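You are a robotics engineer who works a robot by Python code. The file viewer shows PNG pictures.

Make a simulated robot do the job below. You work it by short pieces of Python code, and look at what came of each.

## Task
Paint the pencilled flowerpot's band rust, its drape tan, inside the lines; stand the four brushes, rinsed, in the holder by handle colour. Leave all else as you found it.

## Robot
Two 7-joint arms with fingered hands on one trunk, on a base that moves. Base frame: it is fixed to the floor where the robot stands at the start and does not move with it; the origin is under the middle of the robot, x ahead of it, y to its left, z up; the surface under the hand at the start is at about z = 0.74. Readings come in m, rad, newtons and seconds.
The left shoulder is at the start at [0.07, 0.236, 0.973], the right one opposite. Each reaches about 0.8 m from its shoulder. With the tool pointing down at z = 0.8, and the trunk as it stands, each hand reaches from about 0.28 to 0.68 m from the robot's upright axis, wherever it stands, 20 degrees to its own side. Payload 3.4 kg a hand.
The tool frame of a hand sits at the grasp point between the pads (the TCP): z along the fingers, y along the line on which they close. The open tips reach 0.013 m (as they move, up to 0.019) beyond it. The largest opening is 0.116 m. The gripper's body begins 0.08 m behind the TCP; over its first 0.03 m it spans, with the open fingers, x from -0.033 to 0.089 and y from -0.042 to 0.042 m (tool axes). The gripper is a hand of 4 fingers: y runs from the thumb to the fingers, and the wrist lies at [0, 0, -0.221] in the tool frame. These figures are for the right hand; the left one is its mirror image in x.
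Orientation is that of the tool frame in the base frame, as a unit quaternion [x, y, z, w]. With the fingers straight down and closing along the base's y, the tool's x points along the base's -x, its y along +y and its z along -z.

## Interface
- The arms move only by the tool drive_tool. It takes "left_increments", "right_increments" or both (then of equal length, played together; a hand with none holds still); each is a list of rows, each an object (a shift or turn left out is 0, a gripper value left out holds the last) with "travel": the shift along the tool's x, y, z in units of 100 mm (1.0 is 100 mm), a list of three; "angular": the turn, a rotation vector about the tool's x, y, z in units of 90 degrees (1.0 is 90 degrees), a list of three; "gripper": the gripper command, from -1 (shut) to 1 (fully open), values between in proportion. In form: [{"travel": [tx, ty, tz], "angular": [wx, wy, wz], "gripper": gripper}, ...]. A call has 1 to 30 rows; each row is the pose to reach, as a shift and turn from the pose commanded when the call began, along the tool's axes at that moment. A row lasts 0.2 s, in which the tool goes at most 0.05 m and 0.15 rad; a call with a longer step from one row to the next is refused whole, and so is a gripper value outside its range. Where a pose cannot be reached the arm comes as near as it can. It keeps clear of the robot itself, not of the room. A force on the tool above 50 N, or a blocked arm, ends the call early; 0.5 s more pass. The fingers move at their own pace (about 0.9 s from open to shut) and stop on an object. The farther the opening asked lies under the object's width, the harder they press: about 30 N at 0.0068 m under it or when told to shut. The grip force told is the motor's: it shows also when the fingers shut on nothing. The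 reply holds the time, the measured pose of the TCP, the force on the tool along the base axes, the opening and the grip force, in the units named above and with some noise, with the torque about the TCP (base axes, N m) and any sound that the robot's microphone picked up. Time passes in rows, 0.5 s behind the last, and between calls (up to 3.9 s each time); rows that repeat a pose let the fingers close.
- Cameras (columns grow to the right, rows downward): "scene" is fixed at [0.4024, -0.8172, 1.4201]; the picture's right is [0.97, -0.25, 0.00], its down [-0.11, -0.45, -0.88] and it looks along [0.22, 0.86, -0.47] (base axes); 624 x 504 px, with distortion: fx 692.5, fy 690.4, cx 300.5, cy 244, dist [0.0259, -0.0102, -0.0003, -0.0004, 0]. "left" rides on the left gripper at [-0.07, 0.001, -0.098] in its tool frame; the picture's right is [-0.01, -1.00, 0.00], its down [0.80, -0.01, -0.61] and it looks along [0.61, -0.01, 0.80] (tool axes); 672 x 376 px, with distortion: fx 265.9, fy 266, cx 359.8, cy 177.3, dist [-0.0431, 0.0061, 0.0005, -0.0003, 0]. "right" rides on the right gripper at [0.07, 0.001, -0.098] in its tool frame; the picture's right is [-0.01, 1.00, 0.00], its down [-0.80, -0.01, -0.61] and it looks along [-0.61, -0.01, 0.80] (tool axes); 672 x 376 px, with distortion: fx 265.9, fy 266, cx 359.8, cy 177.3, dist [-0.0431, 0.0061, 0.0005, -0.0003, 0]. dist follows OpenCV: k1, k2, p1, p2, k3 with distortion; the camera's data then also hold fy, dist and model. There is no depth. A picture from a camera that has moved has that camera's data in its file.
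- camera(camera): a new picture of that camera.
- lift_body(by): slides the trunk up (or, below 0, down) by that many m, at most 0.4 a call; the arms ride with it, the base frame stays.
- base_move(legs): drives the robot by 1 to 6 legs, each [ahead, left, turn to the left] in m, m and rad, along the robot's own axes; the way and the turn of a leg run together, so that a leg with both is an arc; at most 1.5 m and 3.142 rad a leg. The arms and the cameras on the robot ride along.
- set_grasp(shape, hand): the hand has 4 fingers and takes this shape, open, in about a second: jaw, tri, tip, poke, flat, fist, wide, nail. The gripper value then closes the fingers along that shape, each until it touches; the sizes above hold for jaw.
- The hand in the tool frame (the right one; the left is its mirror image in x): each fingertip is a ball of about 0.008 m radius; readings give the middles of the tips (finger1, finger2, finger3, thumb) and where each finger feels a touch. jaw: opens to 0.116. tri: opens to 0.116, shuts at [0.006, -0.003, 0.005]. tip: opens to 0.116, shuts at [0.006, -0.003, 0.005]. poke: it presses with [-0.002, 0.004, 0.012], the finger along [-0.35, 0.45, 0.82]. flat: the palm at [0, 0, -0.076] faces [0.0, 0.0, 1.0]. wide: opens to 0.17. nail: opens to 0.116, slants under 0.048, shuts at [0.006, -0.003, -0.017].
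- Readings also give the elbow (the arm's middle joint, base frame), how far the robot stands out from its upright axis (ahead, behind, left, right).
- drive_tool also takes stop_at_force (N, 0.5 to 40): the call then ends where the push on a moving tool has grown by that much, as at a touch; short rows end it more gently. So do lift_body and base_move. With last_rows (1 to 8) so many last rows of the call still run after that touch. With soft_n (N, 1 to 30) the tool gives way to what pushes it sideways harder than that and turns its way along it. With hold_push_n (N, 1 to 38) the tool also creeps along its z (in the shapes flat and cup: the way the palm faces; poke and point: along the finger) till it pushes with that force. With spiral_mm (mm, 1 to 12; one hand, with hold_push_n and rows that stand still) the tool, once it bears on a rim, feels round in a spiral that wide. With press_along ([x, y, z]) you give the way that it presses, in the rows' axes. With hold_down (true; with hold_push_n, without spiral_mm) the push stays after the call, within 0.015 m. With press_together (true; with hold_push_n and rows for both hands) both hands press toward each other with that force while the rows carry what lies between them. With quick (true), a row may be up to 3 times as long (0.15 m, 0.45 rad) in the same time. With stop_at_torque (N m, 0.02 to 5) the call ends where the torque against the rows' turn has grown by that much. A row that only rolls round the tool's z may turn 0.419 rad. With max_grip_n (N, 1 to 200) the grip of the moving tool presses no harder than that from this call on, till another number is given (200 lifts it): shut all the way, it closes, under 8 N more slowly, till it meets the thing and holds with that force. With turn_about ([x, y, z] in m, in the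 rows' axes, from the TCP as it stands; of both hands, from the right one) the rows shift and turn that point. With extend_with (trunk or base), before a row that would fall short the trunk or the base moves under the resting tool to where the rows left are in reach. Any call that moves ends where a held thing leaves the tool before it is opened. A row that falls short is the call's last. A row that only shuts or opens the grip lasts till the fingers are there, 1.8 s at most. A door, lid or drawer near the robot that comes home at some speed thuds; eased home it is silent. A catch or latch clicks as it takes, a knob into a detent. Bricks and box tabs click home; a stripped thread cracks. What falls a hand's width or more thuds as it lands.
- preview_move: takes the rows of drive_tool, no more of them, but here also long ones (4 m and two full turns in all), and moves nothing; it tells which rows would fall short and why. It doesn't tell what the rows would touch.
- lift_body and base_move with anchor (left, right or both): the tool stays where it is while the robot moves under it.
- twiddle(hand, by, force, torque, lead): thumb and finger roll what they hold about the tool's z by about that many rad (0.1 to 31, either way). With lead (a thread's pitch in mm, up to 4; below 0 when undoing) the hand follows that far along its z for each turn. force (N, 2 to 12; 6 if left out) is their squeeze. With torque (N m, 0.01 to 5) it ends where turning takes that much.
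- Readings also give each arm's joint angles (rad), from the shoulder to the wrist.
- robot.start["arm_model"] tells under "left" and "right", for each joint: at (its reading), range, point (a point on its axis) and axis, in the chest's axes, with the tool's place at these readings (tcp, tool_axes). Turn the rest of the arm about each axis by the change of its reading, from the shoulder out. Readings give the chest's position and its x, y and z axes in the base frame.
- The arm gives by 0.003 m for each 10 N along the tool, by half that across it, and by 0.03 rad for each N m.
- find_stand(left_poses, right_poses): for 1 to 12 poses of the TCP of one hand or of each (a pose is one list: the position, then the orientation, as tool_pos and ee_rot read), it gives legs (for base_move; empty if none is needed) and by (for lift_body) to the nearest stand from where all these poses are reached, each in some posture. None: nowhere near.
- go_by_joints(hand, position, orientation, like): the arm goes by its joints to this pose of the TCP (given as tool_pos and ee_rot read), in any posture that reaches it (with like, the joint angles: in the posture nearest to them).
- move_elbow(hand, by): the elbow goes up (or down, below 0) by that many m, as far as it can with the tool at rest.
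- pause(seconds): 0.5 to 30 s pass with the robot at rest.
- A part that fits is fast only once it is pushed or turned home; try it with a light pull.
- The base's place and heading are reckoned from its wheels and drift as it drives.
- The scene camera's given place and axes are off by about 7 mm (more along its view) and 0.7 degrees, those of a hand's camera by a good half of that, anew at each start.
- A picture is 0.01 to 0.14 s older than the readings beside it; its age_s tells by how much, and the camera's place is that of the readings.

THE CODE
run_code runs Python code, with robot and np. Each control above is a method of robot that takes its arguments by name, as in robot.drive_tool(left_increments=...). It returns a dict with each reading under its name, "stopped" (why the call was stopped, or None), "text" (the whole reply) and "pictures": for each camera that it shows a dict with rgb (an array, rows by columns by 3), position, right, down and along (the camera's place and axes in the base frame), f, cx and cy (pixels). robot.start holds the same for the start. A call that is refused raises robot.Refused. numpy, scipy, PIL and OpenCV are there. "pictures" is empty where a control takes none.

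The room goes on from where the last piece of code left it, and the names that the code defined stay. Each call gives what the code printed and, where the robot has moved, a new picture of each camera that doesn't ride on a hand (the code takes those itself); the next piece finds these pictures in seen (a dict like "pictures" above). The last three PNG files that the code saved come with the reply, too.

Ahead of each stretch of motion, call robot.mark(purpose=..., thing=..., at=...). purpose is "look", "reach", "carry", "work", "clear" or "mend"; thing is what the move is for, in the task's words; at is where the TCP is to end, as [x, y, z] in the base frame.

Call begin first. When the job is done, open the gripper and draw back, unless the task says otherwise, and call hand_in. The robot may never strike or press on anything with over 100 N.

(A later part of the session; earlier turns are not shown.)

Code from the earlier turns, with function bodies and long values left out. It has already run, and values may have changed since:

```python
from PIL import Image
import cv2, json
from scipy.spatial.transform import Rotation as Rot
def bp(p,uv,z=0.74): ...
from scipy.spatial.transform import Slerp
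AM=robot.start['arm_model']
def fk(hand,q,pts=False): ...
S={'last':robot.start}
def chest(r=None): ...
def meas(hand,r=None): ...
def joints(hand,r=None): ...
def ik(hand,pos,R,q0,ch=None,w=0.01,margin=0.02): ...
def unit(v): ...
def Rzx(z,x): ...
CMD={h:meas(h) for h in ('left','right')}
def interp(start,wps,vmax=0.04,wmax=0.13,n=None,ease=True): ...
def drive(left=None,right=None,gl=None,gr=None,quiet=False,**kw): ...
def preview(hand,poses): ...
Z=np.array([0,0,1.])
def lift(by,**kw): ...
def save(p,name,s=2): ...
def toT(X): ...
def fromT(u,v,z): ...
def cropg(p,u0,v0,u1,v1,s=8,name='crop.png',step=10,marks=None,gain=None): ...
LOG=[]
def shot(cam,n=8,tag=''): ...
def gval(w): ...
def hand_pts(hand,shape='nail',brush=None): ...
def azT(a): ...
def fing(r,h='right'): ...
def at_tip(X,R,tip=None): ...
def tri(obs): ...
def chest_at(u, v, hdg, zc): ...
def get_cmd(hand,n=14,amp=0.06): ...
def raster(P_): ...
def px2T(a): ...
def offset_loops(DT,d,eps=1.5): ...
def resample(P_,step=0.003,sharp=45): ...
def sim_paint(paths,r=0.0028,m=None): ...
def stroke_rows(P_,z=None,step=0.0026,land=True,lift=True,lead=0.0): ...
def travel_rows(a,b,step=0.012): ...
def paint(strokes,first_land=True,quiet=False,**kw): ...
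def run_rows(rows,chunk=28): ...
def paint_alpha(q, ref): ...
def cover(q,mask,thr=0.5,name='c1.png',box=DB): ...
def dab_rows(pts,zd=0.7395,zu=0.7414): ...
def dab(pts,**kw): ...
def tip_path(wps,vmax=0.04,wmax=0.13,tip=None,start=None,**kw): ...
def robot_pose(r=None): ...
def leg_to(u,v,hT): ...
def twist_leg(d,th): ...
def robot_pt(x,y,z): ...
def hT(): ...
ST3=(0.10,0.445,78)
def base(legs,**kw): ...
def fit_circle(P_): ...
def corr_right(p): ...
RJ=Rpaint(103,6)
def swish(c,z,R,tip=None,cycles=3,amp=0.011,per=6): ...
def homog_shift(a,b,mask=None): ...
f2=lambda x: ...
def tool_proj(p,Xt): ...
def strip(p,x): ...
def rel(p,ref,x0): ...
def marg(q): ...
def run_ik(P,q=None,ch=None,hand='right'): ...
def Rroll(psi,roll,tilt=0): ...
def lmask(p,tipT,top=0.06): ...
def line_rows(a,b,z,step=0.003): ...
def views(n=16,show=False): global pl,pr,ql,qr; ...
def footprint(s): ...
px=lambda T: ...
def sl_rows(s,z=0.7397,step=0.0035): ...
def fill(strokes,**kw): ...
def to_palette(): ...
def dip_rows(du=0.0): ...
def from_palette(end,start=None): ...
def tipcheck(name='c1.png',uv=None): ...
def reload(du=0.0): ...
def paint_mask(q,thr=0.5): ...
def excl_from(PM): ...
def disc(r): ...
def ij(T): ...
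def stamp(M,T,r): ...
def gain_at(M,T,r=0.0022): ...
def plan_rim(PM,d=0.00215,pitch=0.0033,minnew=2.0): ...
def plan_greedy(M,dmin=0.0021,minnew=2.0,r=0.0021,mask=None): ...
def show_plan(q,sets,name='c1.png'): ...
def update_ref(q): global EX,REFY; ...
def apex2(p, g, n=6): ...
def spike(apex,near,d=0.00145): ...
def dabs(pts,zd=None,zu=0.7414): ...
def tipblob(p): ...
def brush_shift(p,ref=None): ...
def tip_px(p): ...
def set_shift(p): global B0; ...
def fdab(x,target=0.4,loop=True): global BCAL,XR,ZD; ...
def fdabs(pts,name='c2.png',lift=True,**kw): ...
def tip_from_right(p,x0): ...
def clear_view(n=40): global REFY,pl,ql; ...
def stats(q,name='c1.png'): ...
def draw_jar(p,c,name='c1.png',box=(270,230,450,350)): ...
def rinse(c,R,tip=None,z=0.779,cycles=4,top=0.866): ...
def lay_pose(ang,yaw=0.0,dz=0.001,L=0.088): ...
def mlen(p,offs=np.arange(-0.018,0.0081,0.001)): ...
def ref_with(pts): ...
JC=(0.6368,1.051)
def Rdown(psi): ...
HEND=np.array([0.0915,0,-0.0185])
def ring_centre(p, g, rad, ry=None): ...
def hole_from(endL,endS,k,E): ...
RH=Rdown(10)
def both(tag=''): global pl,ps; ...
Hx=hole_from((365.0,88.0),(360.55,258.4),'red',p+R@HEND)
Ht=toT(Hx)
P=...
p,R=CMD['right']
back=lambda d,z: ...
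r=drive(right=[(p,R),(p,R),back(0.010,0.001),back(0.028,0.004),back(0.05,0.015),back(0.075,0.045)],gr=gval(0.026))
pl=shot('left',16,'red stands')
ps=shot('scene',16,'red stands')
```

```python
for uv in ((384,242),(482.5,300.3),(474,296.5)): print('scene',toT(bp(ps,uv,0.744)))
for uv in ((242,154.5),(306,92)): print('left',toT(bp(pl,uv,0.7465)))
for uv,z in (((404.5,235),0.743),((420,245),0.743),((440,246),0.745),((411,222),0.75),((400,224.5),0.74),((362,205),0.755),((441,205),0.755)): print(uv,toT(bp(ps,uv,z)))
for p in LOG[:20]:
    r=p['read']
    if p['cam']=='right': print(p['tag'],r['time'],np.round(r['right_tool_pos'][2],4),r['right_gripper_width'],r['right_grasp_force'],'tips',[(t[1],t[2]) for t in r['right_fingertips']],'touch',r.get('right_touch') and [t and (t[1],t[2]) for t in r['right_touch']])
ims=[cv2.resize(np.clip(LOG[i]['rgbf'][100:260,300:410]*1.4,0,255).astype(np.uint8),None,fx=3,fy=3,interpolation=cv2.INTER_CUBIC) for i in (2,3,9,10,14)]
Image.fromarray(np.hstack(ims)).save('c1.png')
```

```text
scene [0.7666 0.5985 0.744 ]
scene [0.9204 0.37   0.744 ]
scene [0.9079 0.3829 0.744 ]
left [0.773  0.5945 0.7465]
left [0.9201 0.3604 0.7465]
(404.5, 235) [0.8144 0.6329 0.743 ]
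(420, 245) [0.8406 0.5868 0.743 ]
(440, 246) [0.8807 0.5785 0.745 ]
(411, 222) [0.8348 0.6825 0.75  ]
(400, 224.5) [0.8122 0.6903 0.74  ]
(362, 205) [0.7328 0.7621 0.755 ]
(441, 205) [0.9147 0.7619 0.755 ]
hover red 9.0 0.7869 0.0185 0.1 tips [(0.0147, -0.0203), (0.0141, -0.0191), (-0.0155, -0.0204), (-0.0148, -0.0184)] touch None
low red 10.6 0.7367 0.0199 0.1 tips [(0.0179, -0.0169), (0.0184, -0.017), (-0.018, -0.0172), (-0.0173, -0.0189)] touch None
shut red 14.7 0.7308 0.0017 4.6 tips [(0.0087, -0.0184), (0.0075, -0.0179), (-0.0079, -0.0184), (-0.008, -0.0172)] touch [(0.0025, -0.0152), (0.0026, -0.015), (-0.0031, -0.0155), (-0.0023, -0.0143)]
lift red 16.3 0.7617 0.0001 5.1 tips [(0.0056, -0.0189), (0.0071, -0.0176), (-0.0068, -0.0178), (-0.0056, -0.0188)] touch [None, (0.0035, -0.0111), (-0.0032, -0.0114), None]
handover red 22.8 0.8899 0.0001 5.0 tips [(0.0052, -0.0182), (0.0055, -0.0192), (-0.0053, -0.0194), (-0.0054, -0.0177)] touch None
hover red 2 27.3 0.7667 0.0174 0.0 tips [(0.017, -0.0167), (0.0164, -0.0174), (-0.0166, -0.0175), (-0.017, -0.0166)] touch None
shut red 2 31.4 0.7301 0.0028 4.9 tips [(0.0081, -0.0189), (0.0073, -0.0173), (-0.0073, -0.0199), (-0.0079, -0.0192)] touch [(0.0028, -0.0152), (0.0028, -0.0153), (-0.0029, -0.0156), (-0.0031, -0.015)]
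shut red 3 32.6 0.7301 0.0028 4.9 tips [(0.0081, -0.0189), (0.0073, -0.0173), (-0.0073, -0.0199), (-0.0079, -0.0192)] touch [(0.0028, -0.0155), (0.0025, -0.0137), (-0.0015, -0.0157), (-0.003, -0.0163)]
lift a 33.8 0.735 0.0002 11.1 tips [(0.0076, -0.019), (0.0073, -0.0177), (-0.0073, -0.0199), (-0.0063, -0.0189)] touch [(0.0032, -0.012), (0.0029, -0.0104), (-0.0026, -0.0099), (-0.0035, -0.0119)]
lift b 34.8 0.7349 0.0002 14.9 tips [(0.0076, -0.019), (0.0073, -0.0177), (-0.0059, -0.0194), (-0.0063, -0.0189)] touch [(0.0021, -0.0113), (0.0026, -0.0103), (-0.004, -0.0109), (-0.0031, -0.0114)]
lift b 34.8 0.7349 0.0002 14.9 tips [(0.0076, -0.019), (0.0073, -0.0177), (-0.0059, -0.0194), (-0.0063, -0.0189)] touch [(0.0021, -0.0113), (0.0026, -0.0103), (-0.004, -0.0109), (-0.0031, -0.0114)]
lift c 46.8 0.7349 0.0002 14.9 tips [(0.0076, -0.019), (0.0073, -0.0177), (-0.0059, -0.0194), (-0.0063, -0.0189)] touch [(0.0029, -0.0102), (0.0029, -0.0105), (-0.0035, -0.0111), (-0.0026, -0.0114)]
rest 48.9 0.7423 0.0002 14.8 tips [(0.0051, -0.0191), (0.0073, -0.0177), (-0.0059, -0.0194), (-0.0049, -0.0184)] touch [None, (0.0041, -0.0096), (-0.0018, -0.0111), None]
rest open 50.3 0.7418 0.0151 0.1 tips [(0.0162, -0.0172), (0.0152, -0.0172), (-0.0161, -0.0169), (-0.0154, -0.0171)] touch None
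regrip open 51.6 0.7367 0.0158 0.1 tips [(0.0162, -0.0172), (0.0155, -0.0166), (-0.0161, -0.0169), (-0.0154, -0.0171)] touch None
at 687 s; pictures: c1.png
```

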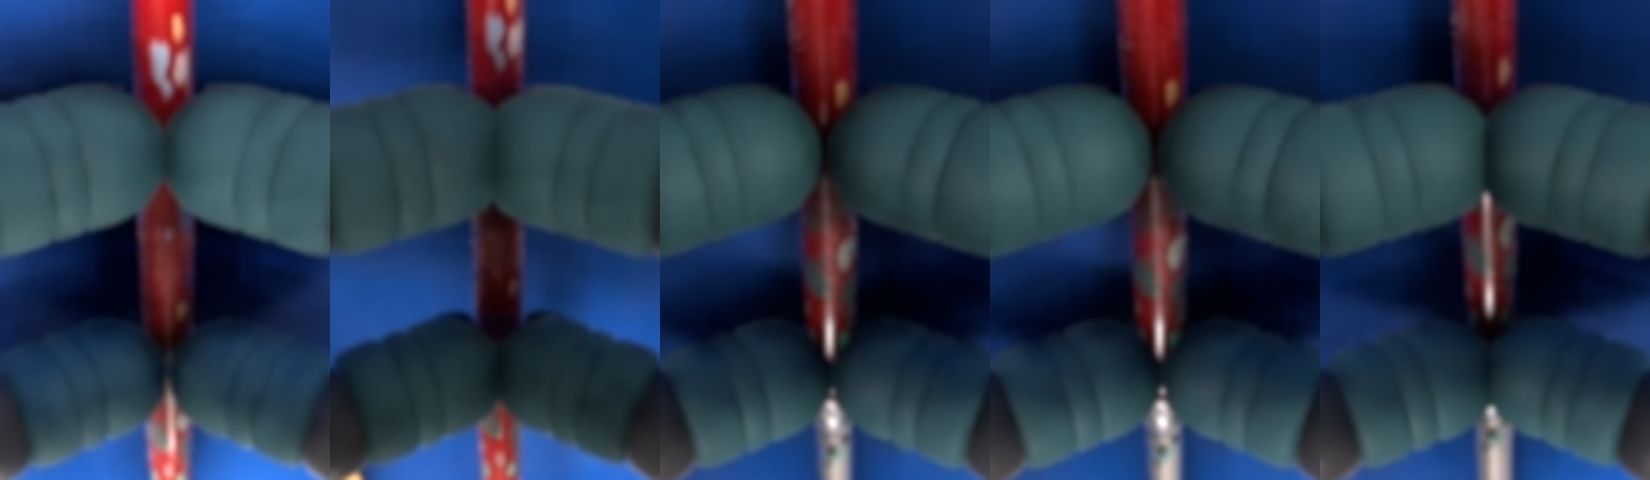

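```python
BE=np.array([0.7666,0.5985]); BT=np.array([0.9204,0.370]); bd=unit(BE-BT); Lb=np.linalg.norm(BE-BT); baz=np.degrees(np.arctan2(bd[1],bd[0])); print(Lb,baz)
STAND={'red':((0.700,0.398),0.95)}
def seg_d(a,b,c,d,n=14):
    A=a+(b-a)*np.linspace(0,1,n)[:,None]; B=c+(d-c)*np.linspace(0,1,n)[:,None]; return np.linalg.norm(A[:,None]-B[None],axis=2).min()
def arm_clear(q,ch,pose=None,P=None):
    cp,cR=ch; J=fk('right',q,True)[2]@cR.T+cp; out={}
    obs={k:(fromT(*c,0.8),fromT(*c,z),0.005) for k,(c,z) in STAND.items()}; obs['pole']=(fromT(0.826,0.78,0.75),fromT(0.826,0.78,1.4),0.015)
    for k,(a,b,r) in obs.items():
        d=min(seg_d(J[1],J[3],a,b)-0.065,seg_d(J[3],J[5],a,b)-0.055)
        if pose is not None:
            X=pose[0]+P[:,:3]@pose[1].T; B=a+(b-a)*np.linspace(0,1,40)[:,None]; d=min(d,(np.linalg.norm(X[:,None]-B[None],axis=2).min(1)-P[:,3]).min())
        out[k]=round(float(d-r),3)
    return out,np.round(toT(J[3]),2)
def Rtop(xaz): return Rzx(-Z,azT(xaz))
gb=BT+bd*0.148; GB=(fromT(*gb,0.732),Rtop(baz)); print(gb)
for zc in (1.09,1.15,1.2):
    ch=chest_at(0.105,0.445,78-14.2,zc); print('chest',zc)
    seen_=[]
    for q0 in ([0.3,1.3,-0.3,1.0,1.5,-1.3,0.3],[1.0,1.2,-1.2,1,1.5,-1.3,0.3],[-0.5,1.3,0.8,1,1.5,-1.3,0.3],[1.5,1.6,-1.0,1,1.0,-1.3,0.3],[0,1.7,0,1,1.0,-1.3,0.3],[0,1.9,0,1,1.5,-1.0,0.3],[0,1.0,0,1,1.5,-1.5,0.3]):
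        q,e1,e2=ik('right',*GB,np.array(q0),ch); print('  ',np.round(q,2),round(e1,3),arm_clear(q,ch))
```

```text
0.27543908582479726 123.94391888062358
[0.8378 0.4928]
chest 1.09
   [ 0.35  1.84 -1.32  1.22  2.31 -0.86 -0.1 ] 0.0 ({'red': 0.047, 'pole': 0.217}, array([0.61, 0.4 , 1.14]))
   [ 0.99  1.83 -1.71  1.22  2.01 -0.99  0.01] 0.0 ({'red': 0.03, 'pole': 0.217}, array([0.61, 0.37, 1.11]))
   [-0.87  1.07  0.9   1.22  1.28 -1.43  0.04] 0.0 ({'red': -0.028, 'pole': 0.217}, array([0.58, 0.34, 1.  ]))
   [ 1.42  1.87 -1.96  1.22  1.82 -1.09  0.05] 0.0 ({'red': 0.017, 'pole': 0.217}, array([0.6 , 0.35, 1.09]))
   [-0.63  0.97  0.91  1.22  1.06 -1.57 -0.01] 0.0 ({'red': -0.039, 'pole': 0.217}, array([0.57, 0.35, 0.97]))
   [ 0.13  1.86 -1.19  1.22  2.43 -0.82 -0.15] 0.0 ({'red': 0.052, 'pole': 0.217}, array([0.62, 0.41, 1.14]))
   [-0.65  0.98  0.91  1.22  1.08 -1.55 -0.01] 0.0 ({'red': -0.038, 'pole': 0.217}, array([0.57, 0.35, 0.97]))
chest 1.15
   [ 0.03  1.68 -1.11  1.07  2.4  -0.78 -0.17] 0.0 ({'red': 0.058, 'pole': 0.217}, array([0.62, 0.42, 1.16]))
   [ 0.77  1.67 -1.73  1.07  2.23 -0.83 -0.1 ] 0.0 ({'red': 0.052, 'pole': 0.217}, array([0.62, 0.4 , 1.15]))
   [-0.75  1.11  0.61  1.07  1.35 -1.25  0.01] 0.0 ({'red': 0.001, 'pole': 0.217}, array([0.59, 0.35, 1.05]))
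   [ 1.07  1.68 -1.97  1.07  2.16 -0.85 -0.08] 0.0 ({'red': 0.049, 'pole': 0.217}, array([0.62, 0.4 , 1.14]))
   [-0.63  1.03  0.66  1.07  1.2  -1.34 -0.02] 0.0 ({'red': -0.009, 'pole': 0.217}, array([0.58, 0.36, 1.03]))
   [-0.21  1.7  -0.93  1.07  2.48 -0.76 -0.2 ] 0.0 ({'red': 0.06, 'pole': 0.217}, array([0.62, 0.42, 1.16]))
   [-0.63  1.03  0.66  1.07  1.21 -1.33 -0.02] 0.0 ({'red': -0.008, 'pole': 0.217}, array([0.58, 0.36, 1.04]))
chest 1.2
   [-0.56  1.22  0.14  0.88  1.62 -1.03 -0.06] 0.0 ({'red': 0.031, 'pole': 0.217}, array([0.6 , 0.38, 1.11]))
   [ 0.42  1.5  -1.5   0.88  2.38 -0.77 -0.21] 0.0 ({'red': 0.06, 'pole': 0.217}, array([0.62, 0.43, 1.16]))
   [-0.47  1.07  0.36  0.88  1.31 -1.17 -0.08] 0.0 ({'red': 0.017, 'pole': 0.217}, array([0.58, 0.38, 1.08]))
   [ 0.5   1.5  -1.59  0.88  2.4  -0.77 -0.22] 0.0 ({'red': 0.06, 'pole': 0.217}, array([0.62, 0.43, 1.16]))
   [-0.48  1.08  0.34  0.88  1.34 -1.16 -0.07] 0.0 ({'red': 0.018, 'pole': 0.217}, array([0.58, 0.38, 1.08]))
   [-0.58  1.28  0.03  0.88  1.75 -0.98 -0.07] 0.0 ({'red': 0.037, 'pole': 0.217}, array([0.6 , 0.39, 1.12]))
   [-0.5   1.1   0.31  0.88  1.38 -1.14 -0.07] 0.0 ({'red': 0.02, 'pole': 0.217}, array([0.59, 0.38, 1.08]))
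at 687 s; pictures: none, as the robot has not moved
```

```python
import inspect
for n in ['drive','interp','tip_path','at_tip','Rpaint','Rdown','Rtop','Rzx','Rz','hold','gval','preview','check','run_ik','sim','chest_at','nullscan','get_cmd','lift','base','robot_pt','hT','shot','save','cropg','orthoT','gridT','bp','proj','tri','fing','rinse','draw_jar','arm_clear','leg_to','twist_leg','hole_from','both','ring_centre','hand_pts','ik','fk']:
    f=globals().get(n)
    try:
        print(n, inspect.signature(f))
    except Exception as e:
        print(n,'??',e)
ps=shot('scene',3)
save(ps['rgb'],'/tmp/s.png') if False else None
print(type(ps), ps.keys())
print(S['last'].keys())
```

```text
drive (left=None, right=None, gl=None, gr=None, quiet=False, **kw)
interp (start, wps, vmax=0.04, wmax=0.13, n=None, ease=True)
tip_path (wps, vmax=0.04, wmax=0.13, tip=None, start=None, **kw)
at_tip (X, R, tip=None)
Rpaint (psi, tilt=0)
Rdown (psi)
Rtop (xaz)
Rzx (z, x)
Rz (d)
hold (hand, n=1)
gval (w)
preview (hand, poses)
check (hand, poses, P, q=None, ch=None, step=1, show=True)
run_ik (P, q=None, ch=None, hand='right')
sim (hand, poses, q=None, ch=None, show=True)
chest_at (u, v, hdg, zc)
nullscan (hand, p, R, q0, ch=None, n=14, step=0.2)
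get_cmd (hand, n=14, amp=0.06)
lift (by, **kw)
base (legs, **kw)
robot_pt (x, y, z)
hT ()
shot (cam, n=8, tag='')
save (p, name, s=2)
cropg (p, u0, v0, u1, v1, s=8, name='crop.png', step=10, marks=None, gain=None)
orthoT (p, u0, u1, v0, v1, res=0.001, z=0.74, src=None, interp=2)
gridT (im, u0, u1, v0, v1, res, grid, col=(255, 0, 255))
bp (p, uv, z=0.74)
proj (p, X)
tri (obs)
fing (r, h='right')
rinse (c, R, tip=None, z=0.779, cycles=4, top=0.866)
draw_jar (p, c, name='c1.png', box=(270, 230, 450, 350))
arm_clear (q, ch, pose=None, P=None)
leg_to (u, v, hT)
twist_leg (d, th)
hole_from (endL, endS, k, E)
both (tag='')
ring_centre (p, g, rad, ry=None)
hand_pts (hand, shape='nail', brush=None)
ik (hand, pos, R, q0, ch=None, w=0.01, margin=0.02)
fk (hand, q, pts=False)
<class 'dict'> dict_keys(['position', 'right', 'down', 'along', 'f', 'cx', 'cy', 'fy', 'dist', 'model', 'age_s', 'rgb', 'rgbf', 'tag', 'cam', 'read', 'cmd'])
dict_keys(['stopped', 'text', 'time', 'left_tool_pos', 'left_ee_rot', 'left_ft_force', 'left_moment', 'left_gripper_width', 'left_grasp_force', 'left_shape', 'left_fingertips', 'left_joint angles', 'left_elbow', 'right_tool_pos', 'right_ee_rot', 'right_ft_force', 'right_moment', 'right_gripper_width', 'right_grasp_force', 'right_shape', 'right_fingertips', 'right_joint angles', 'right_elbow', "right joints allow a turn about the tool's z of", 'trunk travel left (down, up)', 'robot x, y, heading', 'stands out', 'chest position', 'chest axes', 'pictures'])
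at 687 s; pictures: none, as the robot has not moved
```

```python
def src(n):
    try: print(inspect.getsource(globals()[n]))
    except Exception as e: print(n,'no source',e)
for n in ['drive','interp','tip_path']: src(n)
save(ps,'s.png',2)
pl=shot('left',3); save(pl,'l.png',2)
print(S['last']['text'])
```

```text
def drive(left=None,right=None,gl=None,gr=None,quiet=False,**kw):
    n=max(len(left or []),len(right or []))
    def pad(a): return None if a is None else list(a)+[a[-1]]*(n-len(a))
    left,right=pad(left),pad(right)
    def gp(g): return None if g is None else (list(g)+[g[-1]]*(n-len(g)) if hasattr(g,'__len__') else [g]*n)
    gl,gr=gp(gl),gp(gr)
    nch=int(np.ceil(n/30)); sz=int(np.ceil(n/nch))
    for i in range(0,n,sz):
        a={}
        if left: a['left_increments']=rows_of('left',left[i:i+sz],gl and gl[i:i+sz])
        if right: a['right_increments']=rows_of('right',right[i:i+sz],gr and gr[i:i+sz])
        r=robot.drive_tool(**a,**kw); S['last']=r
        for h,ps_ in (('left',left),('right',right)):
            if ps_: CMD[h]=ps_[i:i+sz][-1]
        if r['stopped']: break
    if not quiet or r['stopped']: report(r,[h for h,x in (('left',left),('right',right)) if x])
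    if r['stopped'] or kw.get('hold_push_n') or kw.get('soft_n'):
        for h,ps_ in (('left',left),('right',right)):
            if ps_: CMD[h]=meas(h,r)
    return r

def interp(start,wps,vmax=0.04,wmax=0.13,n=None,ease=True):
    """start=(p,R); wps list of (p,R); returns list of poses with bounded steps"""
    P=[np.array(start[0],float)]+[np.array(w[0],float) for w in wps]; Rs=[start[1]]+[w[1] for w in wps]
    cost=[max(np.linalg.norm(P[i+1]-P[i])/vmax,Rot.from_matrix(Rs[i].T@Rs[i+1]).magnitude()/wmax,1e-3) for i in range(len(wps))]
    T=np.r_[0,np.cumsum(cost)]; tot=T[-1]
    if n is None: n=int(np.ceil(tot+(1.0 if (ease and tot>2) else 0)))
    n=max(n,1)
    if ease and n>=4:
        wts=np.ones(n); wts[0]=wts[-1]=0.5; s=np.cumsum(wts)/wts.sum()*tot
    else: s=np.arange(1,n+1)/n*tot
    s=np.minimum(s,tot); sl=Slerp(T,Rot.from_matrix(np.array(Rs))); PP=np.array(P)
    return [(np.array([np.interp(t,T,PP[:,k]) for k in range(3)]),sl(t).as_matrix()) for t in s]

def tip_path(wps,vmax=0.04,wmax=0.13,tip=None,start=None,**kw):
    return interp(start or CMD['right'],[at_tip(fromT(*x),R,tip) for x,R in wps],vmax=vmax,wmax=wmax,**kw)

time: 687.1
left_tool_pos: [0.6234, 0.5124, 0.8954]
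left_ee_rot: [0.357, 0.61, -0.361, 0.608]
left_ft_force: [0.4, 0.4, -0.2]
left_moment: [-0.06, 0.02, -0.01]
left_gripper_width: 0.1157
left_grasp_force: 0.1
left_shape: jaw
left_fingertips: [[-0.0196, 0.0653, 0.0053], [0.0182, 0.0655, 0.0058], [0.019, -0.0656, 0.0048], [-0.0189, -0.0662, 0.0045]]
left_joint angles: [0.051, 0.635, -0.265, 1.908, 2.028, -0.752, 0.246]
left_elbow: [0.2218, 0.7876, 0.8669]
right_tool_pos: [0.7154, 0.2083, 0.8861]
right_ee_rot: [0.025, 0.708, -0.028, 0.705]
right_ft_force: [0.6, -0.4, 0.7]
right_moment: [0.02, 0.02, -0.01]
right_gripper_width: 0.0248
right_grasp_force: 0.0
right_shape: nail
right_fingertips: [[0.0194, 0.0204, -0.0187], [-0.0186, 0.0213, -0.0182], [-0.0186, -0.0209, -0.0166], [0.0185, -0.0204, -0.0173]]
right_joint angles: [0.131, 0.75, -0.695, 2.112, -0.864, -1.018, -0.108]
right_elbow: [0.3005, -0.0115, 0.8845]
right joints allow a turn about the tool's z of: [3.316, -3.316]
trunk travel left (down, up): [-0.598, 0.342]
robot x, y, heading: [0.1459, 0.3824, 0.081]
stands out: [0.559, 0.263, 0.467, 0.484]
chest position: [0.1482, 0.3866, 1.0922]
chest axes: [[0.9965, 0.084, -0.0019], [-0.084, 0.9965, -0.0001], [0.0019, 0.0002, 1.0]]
at 687 s; pictures: s.png, l.png
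```

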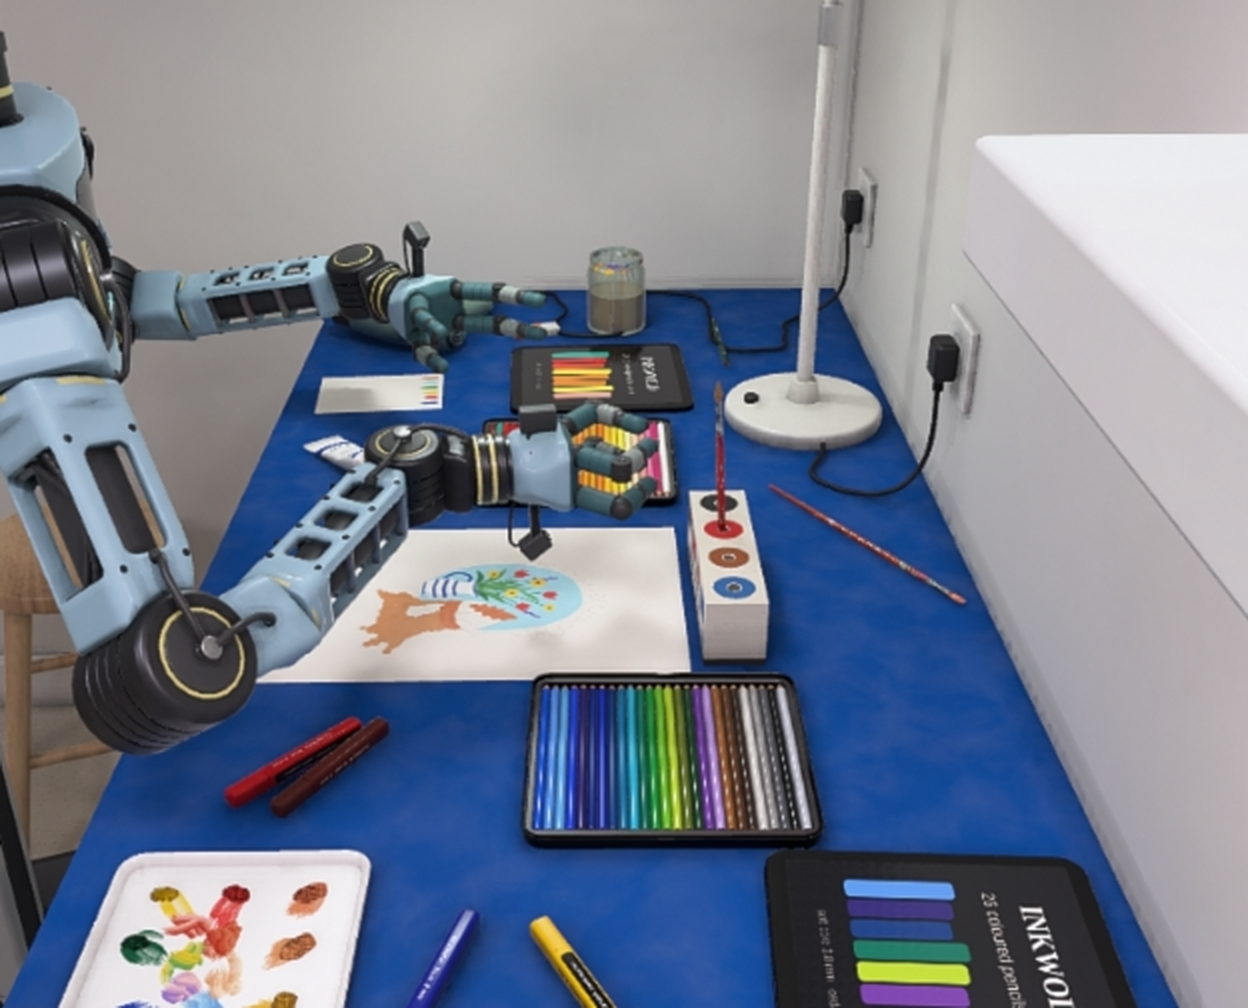

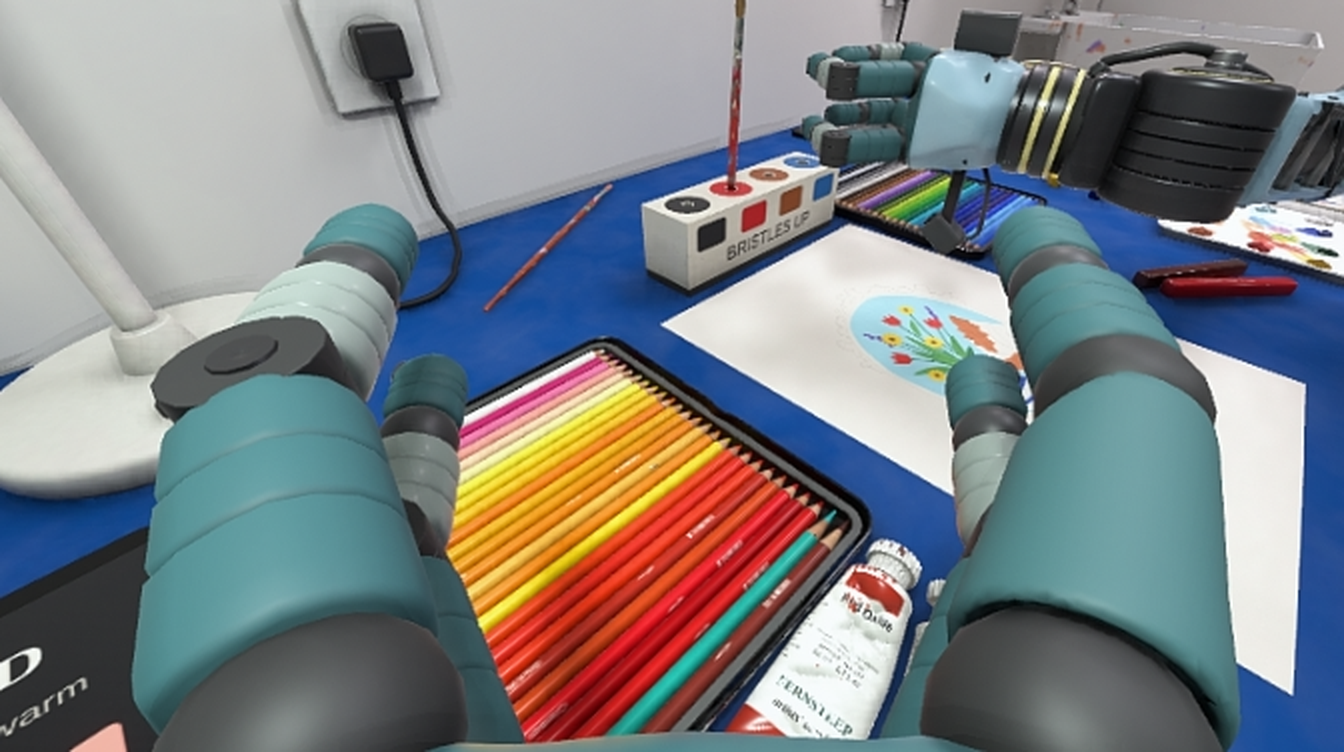

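```python
pr=shot('right',6); 
im=Image.fromarray(pr['rgb'][::-1,::-1].copy()); im.resize((im.width*2,im.height*2),Image.LANCZOS).save('r.png')
print(toT(pr['position']),toT(pr['along']))
cropg(shot('left',16),230,0,400,170,s=6,name='c1.png',step=0)
```

```text
[0.547  0.3623 0.8145] [0.7867 0.134  0.6028]
at 687 s; pictures: r.png, c1.png
```

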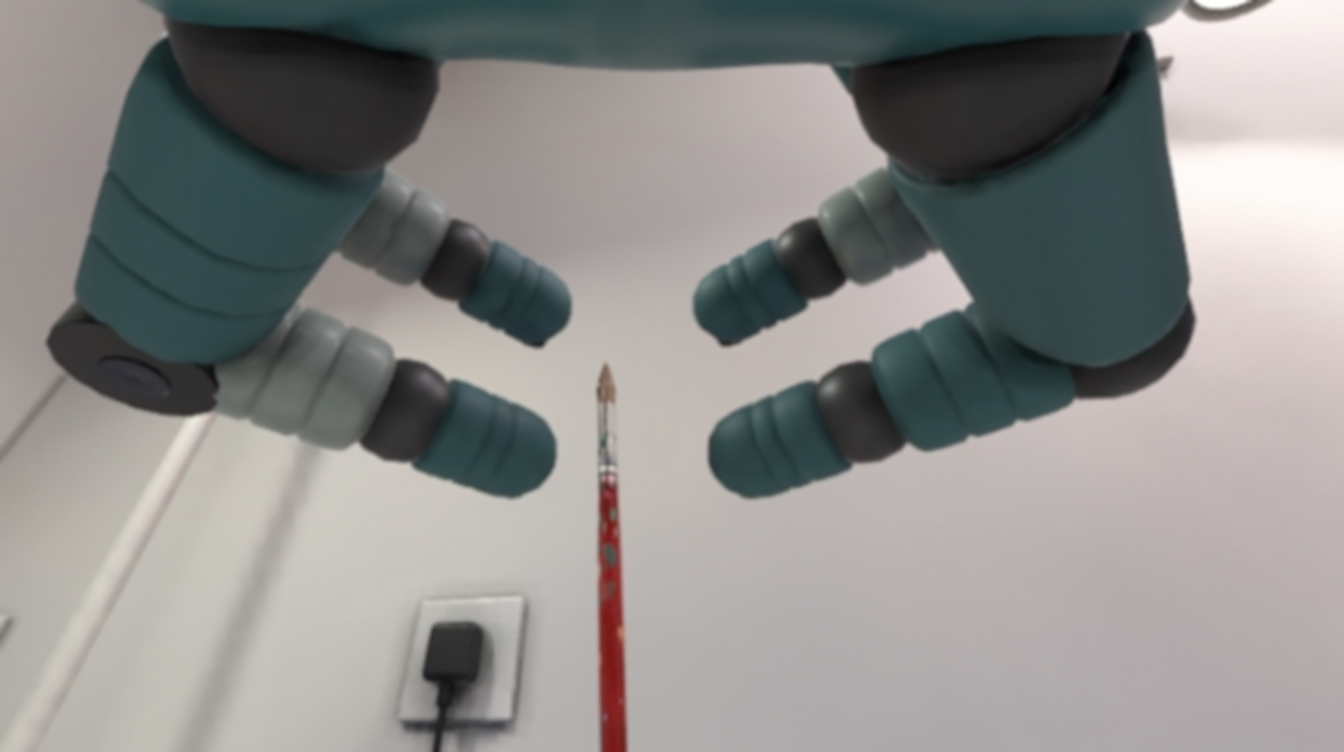

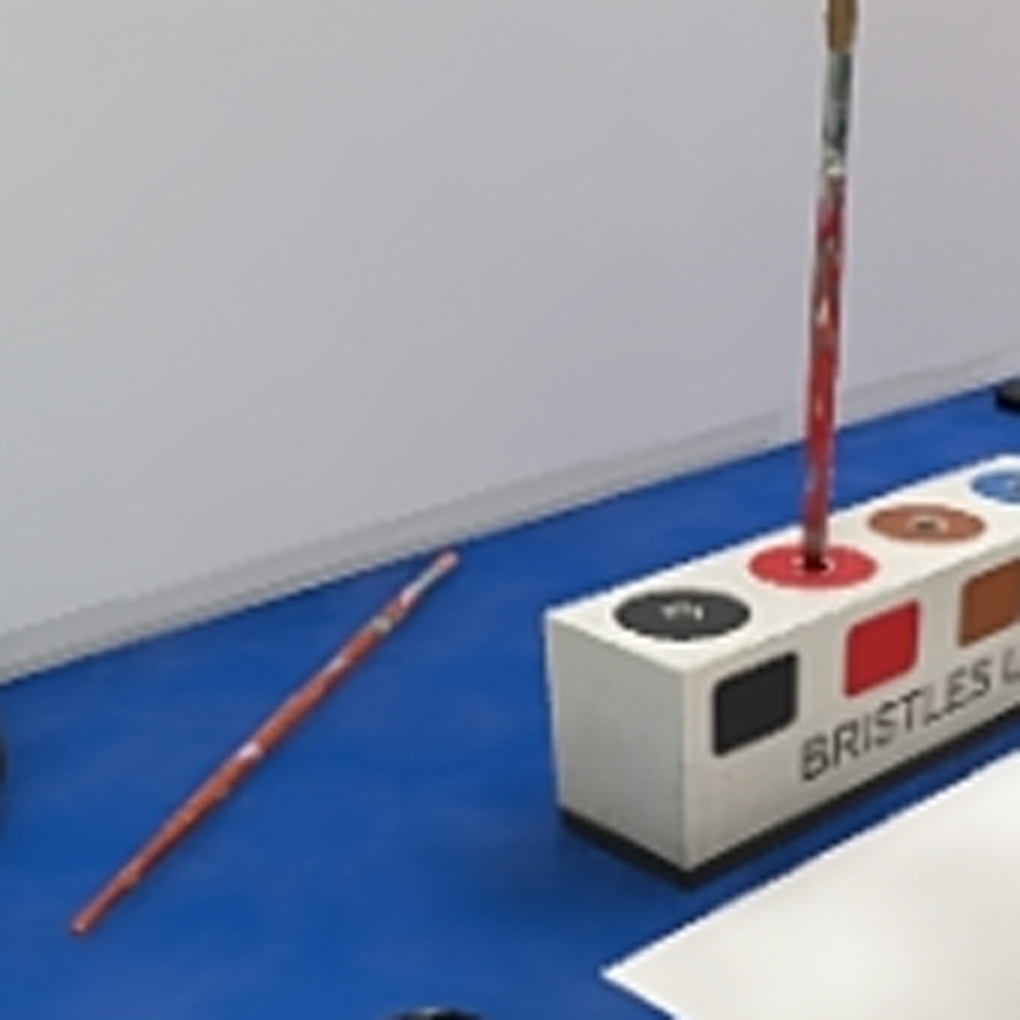

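```python
X,e=tri([(ps,(471.5,178.5)),(pl,(190,25))]); print('plug',toT(X),e)
print('ranges',np.round(AM['right']['range'],2).tolist())
cp0,cR0=chest(); q0=joints('right'); p_c,R_c=fk('right',q0)
HP=hand_pts('right')
for zc in (1.17,1.2):
    ch=chest_at(0.10,0.445,78-14.2,zc)
    st=(ch[0]+ch[1]@p_c,ch[1]@R_c); print('start',toT(st[0]),'shoulder',toT(ch[0]+ch[1]@fk('right',q0,True)[2][1]))
    Rm=Slerp([0,1],Rot.from_matrix([st[1],Rtop(baz)]))
    wps=[(fromT(0.62,0.76,0.93),Rm(0.5).as_matrix()),(fromT(0.76,0.59,0.85),Rm(0.92).as_matrix()),(fromT(gb[0],gb[1],0.79),Rtop(baz)),GB]
    P=interp(st,wps); q=q0
    for i,(p,R) in enumerate(P):
        q,e1,e2=ik('right',p,R,q,ch)
        if i%3==0 or i==len(P)-1: print(i,np.round(toT(p),2),np.round(q,2),round(e1,3),arm_clear(q,ch,(p,R),HP))
```

```text
plug [0.9245 0.5629 0.9038] [array([ 0.1, -0.5]), array([0.5, 0.7])]
ranges [[-1.15, 2.97], [-0.4, 2.57], [-2.57, 2.57], [0.03, 2.51], [-2.86, 2.86], [-2.01, 2.01], [-3.0, 3.0]]
start [0.4354 0.9347 0.9671] shoulder [0.346  0.4618 1.17  ]
0 [0.44 0.93 0.97] [ 0.1   0.75 -0.67  2.14 -0.84 -1.06 -0.09] 0.0 ({'red': 0.119, 'pole': 0.33}, array([0.53, 0.47, 0.96]))
3 [0.5  0.87 0.95] [-0.06  0.78 -0.48  2.28 -0.67 -1.28  0.02] 0.0 ({'red': 0.108, 'pole': 0.277}, array([0.53, 0.44, 0.96]))
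6 [0.56 0.82 0.94] [-0.22  0.77 -0.2   2.38 -0.4  -1.44  0.11] 0.0 ({'red': 0.106, 'pole': 0.236}, array([0.53, 0.41, 0.97]))
9 [0.61 0.76 0.93] [-0.33  0.69  0.16  2.41 -0.07 -1.57  0.11] 0.0 ({'red': 0.12, 'pole': 0.187}, array([0.51, 0.39, 0.96]))
12 [0.67 0.7  0.9 ] [-0.36  0.57  0.48  2.31  0.21 -1.67  0.07] 0.0 ({'red': 0.141, 'pole': 0.136}, array([0.49, 0.38, 0.95]))
15 [0.72 0.64 0.87] [-0.3   0.55  0.73  2.07  0.43 -1.8   0.04] 0.0 ({'red': 0.118, 'pole': 0.109}, array([0.49, 0.39, 0.95]))
18 [0.77 0.58 0.84] [-0.22  0.62  0.89  1.69  0.55 -1.87 -0.02] 0.0 ({'red': 0.066, 'pole': 0.131}, array([0.51, 0.4 , 0.96]))
21 [0.84 0.49 0.79] [-0.2   0.79  0.99  1.14  0.58 -1.71 -0.23] 0.0 ({'red': 0.011, 'pole': 0.186}, array([0.55, 0.4 , 0.99]))
23 [0.84 0.49 0.73] [-0.14  0.77  0.91  0.96  0.56 -1.54 -0.27] 0.0 ({'red': -0.001, 'pole': 0.186}, array([0.55, 0.41, 0.99]))
start [0.4354 0.9347 0.9971] shoulder [0.346  0.4618 1.2   ]
0 [0.44 0.93 0.99] [ 0.1   0.75 -0.67  2.13 -0.85 -1.06 -0.09] 0.0 ({'red': 0.123, 'pole': 0.33}, array([0.53, 0.47, 0.99]))
3 [0.5  0.87 0.97] [-0.07  0.77 -0.49  2.25 -0.69 -1.26  0.05] 0.0 ({'red': 0.114, 'pole': 0.277}, array([0.52, 0.43, 0.99]))
6 [0.56 0.82 0.95] [-0.24  0.77 -0.23  2.34 -0.44 -1.4   0.16] 0.0 ({'red': 0.113, 'pole': 0.236}, array([0.52, 0.4 , 1.  ]))
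9 [0.61 0.76 0.93] [-0.38  0.71  0.11  2.36 -0.12 -1.49  0.19] 0.0 ({'red': 0.126, 'pole': 0.187}, array([0.51, 0.38, 1.  ]))
12 [0.67 0.7  0.9 ] [-0.43  0.6   0.44  2.27  0.2  -1.57  0.15] 0.0 ({'red': 0.145, 'pole': 0.136}, array([0.49, 0.36, 0.99]))
15 [0.72 0.64 0.87] [-0.38  0.57  0.68  2.03  0.46 -1.68  0.1 ] 0.0 ({'red': 0.121, 'pole': 0.109}, array([0.49, 0.37, 0.99]))
18 [0.77 0.58 0.84] [-0.3   0.64  0.84  1.64  0.61 -1.75  0.03] 0.0 ({'red': 0.072, 'pole': 0.131}, array([0.51, 0.38, 1.  ]))
21 [0.84 0.49 0.79] [-0.24  0.81  0.9   1.06  0.66 -1.59 -0.21] 0.0 ({'red': 0.024, 'pole': 0.186}, array([0.55, 0.4 , 1.03]))
23 [0.84 0.49 0.73] [-0.13  0.8   0.8   0.83  0.64 -1.42 -0.27] 0.0 ({'red': 0.009, 'pole': 0.186}, array([0.55, 0.42, 1.02]))
at 687 s; pictures: none, as the robot has not moved
```

```python
bd=unit(np.array(BE)-np.array(BT)); LB=0.166
gb=np.array(BT)+bd*LB; GB=(fromT(gb[0],gb[1],0.732),Rtop(baz)); print(gb)
TIPB=np.array([-LB,0,-0.0185])
zc=1.19; ch=chest_at(0.10,0.445,78-14.2,zc)
st=(ch[0]+ch[1]@p_c,ch[1]@R_c)
Rm=Slerp([0,1],Rot.from_matrix([st[1],Rtop(baz)]))
pre=gb+bd*0.045
P=interp(st,[(fromT(0.63,0.76,0.91),Rm(0.55).as_matrix()),(fromT(pre[0],pre[1],0.80),Rtop(baz)),GB]); q=q0
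for i,(p,R) in enumerate(P):
    q,e1,e2=ik('right',p,R,q,ch)
    if i>len(P)-6: print(i,np.round(toT(p),2),np.round(q,2),round(e1,3),arm_clear(q,ch,(p,R),HP))
qg=q.copy()
HB=hand_pts('right',brush=(-LB,0.275-LB,-0.0185))
Ro=Slerp([0,1],Rot.from_matrix([Rtop(baz),RJ]))
P=interp(GB,[(fromT(gb[0],gb[1],0.775),Rtop(baz)),(fromT(0.76,0.60,0.86),Ro(0.1).as_matrix()),(fromT(0.69,0.78,0.98),Ro(0.6).as_matrix()),at_tip(fromT(*JC,0.866),RJ,TIPB),at_tip(fromT(*JC,0.779),RJ,TIPB)])
for i,(p,R) in enumerate(P):
    q,e1,e2=ik('right',p,R,q,ch)
    if i%3==0 or i==len(P)-1: print(i,np.round(toT(p),2),'tip',np.round(toT(p+R@TIPB),2),np.round(q,2),round(e1,3),arm_clear(q,ch,(p,R),HB))
ch4=chest_at(0.05,0.41,18-14.2,zc); HE=np.array([0.275-LB,0,-0.0185])
for yaw in (10,25):
    q=q0
    for z in (0.815,0.752):
        p,R=at_tip(fromT(0.70,0.345,z),Rdown(yaw),HE); q,e1,e2=ik('right',p,R,q,ch4); print('ins',yaw,np.round(toT(p),3),np.round(q,2),round(e1,4),arm_clear(q,ch4,(p,R),HP))
```

```text
[0.8277 0.5077]
18 [0.78 0.58 0.82] [-0.27  0.62  0.82  1.59  0.57 -1.72 -0.  ] 0.0 ({'red': 0.064, 'pole': 0.127}, array([0.51, 0.39, 0.98]))
19 [0.8  0.55 0.8 ] [-0.22  0.69  0.85  1.39  0.6  -1.73 -0.04] 0.0 ({'red': 0.046, 'pole': 0.138}, array([0.53, 0.4 , 0.99]))
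20 [0.81 0.53 0.78] [-0.2   0.72  0.85  1.22  0.61 -1.66 -0.1 ] 0.0 ({'red': 0.031, 'pole': 0.15}, array([0.53, 0.4 , 1.  ]))
21 [0.82 0.52 0.75] [-0.17  0.74  0.83  1.06  0.61 -1.54 -0.17] 0.0 ({'red': 0.017, 'pole': 0.164}, array([0.54, 0.41, 1.  ]))
22 [0.83 0.51 0.73] [-0.15  0.76  0.82  0.96  0.61 -1.48 -0.22] 0.0 ({'red': 0.011, 'pole': 0.172}, array([0.54, 0.41, 1.  ]))
0 [0.83 0.51 0.75] tip [0.92 0.37 0.77] [-0.18  0.76  0.85  1.03  0.62 -1.54 -0.2 ] 0.0 ({'red': 0.013, 'pole': 0.172}, array([0.54, 0.41, 1.01]))
3 [0.78 0.57 0.83] tip [0.87 0.43 0.83] [-0.18  0.69  0.91  1.42  0.67 -1.83  0.01] 0.0 ({'red': 0.053, 'pole': 0.132}, array([0.53, 0.4 , 0.99]))
6 [0.74 0.65 0.9 ] tip [0.82 0.51 0.85] [-0.    0.63  0.91  1.58  0.8  -1.97  0.21] 0.0 ({'red': 0.089, 'pole': 0.08}, array([0.52, 0.44, 0.98]))
9 [0.7  0.74 0.96] tip [0.76 0.62 0.86] [ 0.22  0.51  0.92  1.64  0.93 -1.95  0.39] 0.0 ({'red': 0.128, 'pole': 0.047}, array([0.51, 0.5 , 0.97]))
12 [0.68 0.85 0.99] tip [0.72 0.75 0.86] [ 0.41  0.37  0.82  1.59  0.94 -1.76  0.48] 0.0 ({'red': 0.184, 'pole': 0.061}, array([0.49, 0.55, 0.97]))
15 [0.65 0.96 1.01] tip [0.68 0.89 0.86] [ 0.6   0.24  0.72  1.38  0.9  -1.47  0.44] 0.0 ({'red': 0.248, 'pole': 0.044}, array([0.46, 0.61, 0.99]))
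18 [0.63 1.08 1.03] tip [0.64 1.04 0.87] [ 0.85  0.17  0.69  0.96  0.94 -1.14  0.23] 0.0 ({'red': 0.295, 'pole': 0.092}, array([0.45, 0.66, 1.03]))
21 [0.63 1.09 0.94] tip [0.64 1.05 0.78] [ 0.92  0.25  0.78  0.5   1.08 -1.02 -0.16] 0.0 ({'red': 0.285, 'pole': 0.099}, array([0.48, 0.66, 1.05]))
ins 10 [0.718 0.348 0.924] [ 0.25  0.68 -0.7   1.7  -1.   -0.77  0.15] 0.0 ({'red': 0.013, 'pole': 0.39}, array([0.31, 0.08, 0.98]))
ins 10 [0.718 0.348 0.861] [ 0.26  0.61 -0.79  1.48 -1.24 -0.76  0.41] 0.0 ({'red': 0.013, 'pole': 0.39}, array([0.31, 0.1 , 0.97]))
ins 25 [0.717 0.353 0.924] [ 0.22  0.81 -0.66  1.69 -1.17 -0.46  0.42] 0.0 ({'red': 0.022, 'pole': 0.405}, array([0.31, 0.05, 1.  ]))
ins 25 [0.717 0.353 0.861] [ 0.28  0.74 -0.82  1.46 -1.51 -0.53  0.78] 0.0 ({'red': 0.022, 'pole': 0.405}, array([0.31, 0.07, 0.99]))
at 687 s; pictures: none, as the robot has not moved
```

```python
robot.mark(purpose='reach',thing='brown brush',at=GB[0].round(3).tolist())
r=lift(0.10)
r=base([twist_leg(*leg_to(*ST3))])
CMD['right']=get_cmd('right')[:2]; CMD['left']=get_cmd('left')[:2]
print(toT(CMD['right'][0]),toT(meas('right')[0]),joints('right'))
```

```text
t 688.8 stopped None
  left [0.6219 0.5131 0.9948] dp mm [0. 0. 0.] drot [0. 0. 0.] F [0.0, -0.1, 0.4] w 0.1157 gf 0.0 q [0.049, 0.635, -0.264, 1.908, 2.028, -0.752, 0.244]
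  right [0.7151 0.2085 0.9851] dp mm [0. 0. 0.] drot [0. 0. 0.] F [0.1, -0.5, 0.6] w 0.0248 gf 0.0 q [0.138, 0.757, -0.707, 2.11, -0.867, -1.025, -0.099]
[0.1486, 0.3867, 1.1912]
t 691.8 stopped None
  left [0.3545 0.8813 0.9948] dp mm [ 3.3 -4.9  0. ] drot [ 0.     0.    -0.003] F [0.2, 0.3, 0.7] w 0.1157 gf 0.1 q [0.049, 0.637, -0.264, 1.911, 2.028, -0.75, 0.248]
  right [0.6616 0.7973 0.9875] dp mm [ 2.7 -6.4  2.4] drot [ 0.    -0.    -0.005] F [0.0, 0.4, 0.0] w 0.0248 gf 0.0 q [0.14, 0.757, -0.705, 2.115, -0.864, -1.028, -0.103]
robot T [0.1019 0.4521 0.    ] heading 76.82428700779897 [0.2068, 0.4126, 1.1895]
[0.4454 0.9349 0.9868] [0.4458 0.9352 0.9875] [ 0.14   0.757 -0.705  2.115 -0.864 -1.028 -0.103]
at 692 s; pictures: scene
```

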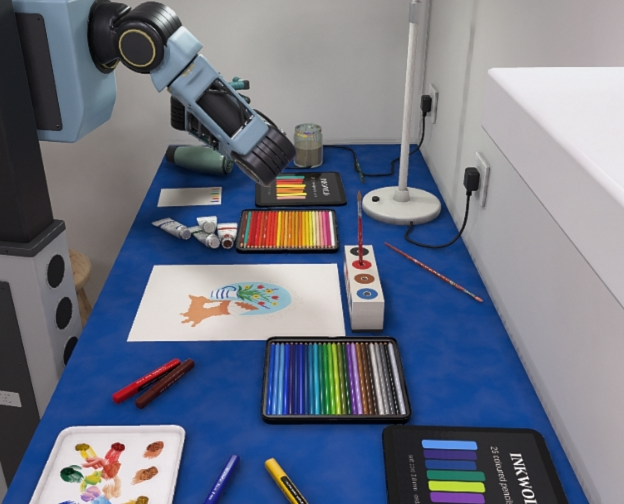

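```python
st=CMD['right']; Rm=Slerp([0,1],Rot.from_matrix([st[1],Rtop(baz)]))
w2=gb+bd*0.07+np.array([-0.015,-0.005])
P=interp(st,[(fromT(0.62,0.76,0.91),Rm(0.55).as_matrix()),(fromT(w2[0],w2[1],0.815),Rtop(baz))])
print(w2,len(P),run_ik(P)); print(preview('right',P)[:300])
r=drive(right=P,gr=gval(0.0185))
print(toT(r['right_elbow']),arm_clear(joints('right'),chest()))
pr=shot('right',10,'brown pre'); save(pr,'r.png')
```

```text
[0.7736 0.5608] 20 (array([-0.1704,  0.6396,  0.846 ,  1.4798,  0.5627, -1.8287,  0.0052]), 0.18, np.float64(0.0), np.float64(0.17))
every row is in reach
right fingertips at the last pose, as now bent (base frame): [[0.901, 0.379, 0.833], [0.914, 0.343, 0.832], [0.874, 0.329, 0.832], [0.861, 0.364, 0.832]]
t 696.4 stopped None
  right [0.8875 0.3525 0.8141] dp mm [-0.  -1.4 -0.9] drot [ 0.003 -0.002  0.001] F [-0.2, 0.0, -0.2] w 0.0183 gf 0.0 q [-0.213, 0.665, 0.836, 1.477, 0.618, -1.801, 0.028]
[0.5217 0.4002 0.9892] ({'red': 0.051, 'pole': 0.16}, array([0.52, 0.39, 0.99]))
at 696 s; pictures: scene, r.png
```

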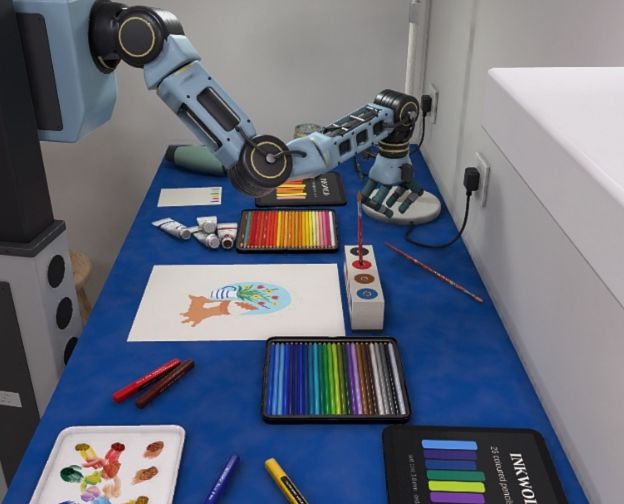

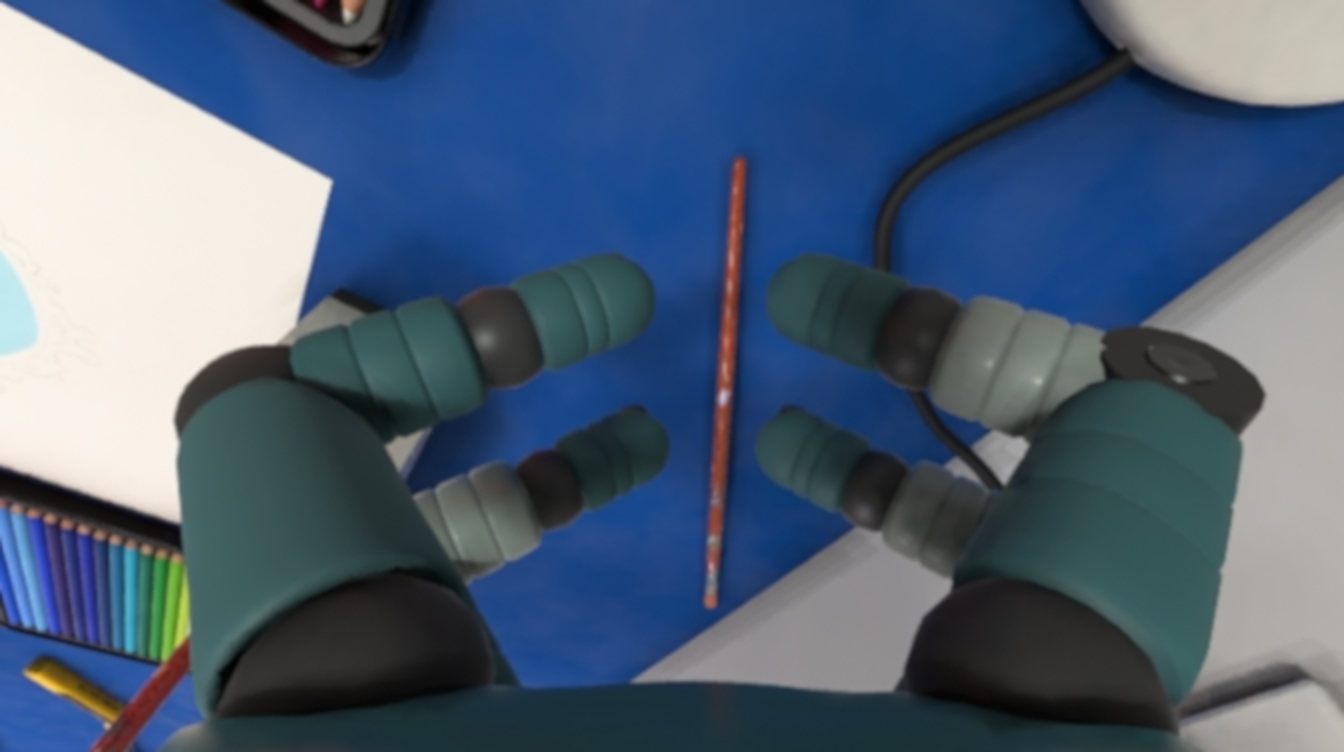

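```python
def rod_profile(p,rows,u_guess,w=9):
    f=p['rgbf']; out=[]
    for r_ in rows:
        u0=int(round(u_guess(r_))); a=f[r_-1:r_+2,u0-w:u0+w+1].mean(0); s=a[:,0]-a[:,2]; bg=np.r_[s[:3],s[-3:]].mean(); s=np.clip(s-bg,0,None)
        pk=s.max(); m=s*(s>0.25*pk); c=(m*np.arange(-w,w+1)).sum()/m.sum()+u0; out.append((r_,c,s.sum()/pk))
    return np.array(out)
pc=corr_right(pr)
pf=rod_profile(pr,range(86,285,12),lambda r_:369.5-(r_-80)*14.5/222)
X=toT(bp(pc,pf[:,[1,0]],0.7437))
e_=toT(bp(pc,(369.6,78.5),0.743)); t_=toT(bp(pc,(354.6,303.5),0.743)); print('end',e_,'tip',t_,np.linalg.norm(e_-t_))
A=X[:,:2]; c=A.mean(0); d=np.linalg.svd(A-c)[2][0]; d=d*np.sign(d@bd); print('az',np.degrees(np.arctan2(d[1],d[0])),'res',np.round((A-c)@np.array([-d[1],d[0]])*1000,1))
dep=(fromT(*X.T[:,:,None])-pc['position'])@pc['along']
print('from end / width mm',[(int(np.linalg.norm(x-e_[:2])*1000),round(w*z/266*1000,1)) for x,w,z in zip(A,pf[:,2],dep)])
print('scene end',BE,'tip',BT)
```

```text
end [0.7733 0.5783 0.743 ] tip [0.9146 0.3417 0.743 ] 0.2755937869863005
az 120.8746773685237 res [ 0.   0.1 -0.1 -0.1  0.  -0.1  0.   0.  -0.1  0.1 -0.   0.   0.1  0.2 -0.2 -0.1 -0. ]
from end / width mm [(4, np.float64(4.2)), (12, np.float64(4.5)), (20, np.float64(4.8)), (29, np.float64(4.9)), (38, np.float64(5.2)), (48, np.float64(5.6)), (58, np.float64(5.9)), (69, np.float64(6.1)), (81, np.float64(6.6)), (93, np.float64(7.2)), (107, np.float64(6.8)), (122, np.float64(6.8)), (137, np.float64(7.2)), (155, np.float64(7.6)), (174, np.float64(7.7)), (194, np.float64(7.7)), (217, np.float64(7.9))]
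scene end [0.7666 0.5985] tip [0.9204 0.37  ]
at 696 s; pictures: none, as the robot has not moved
```

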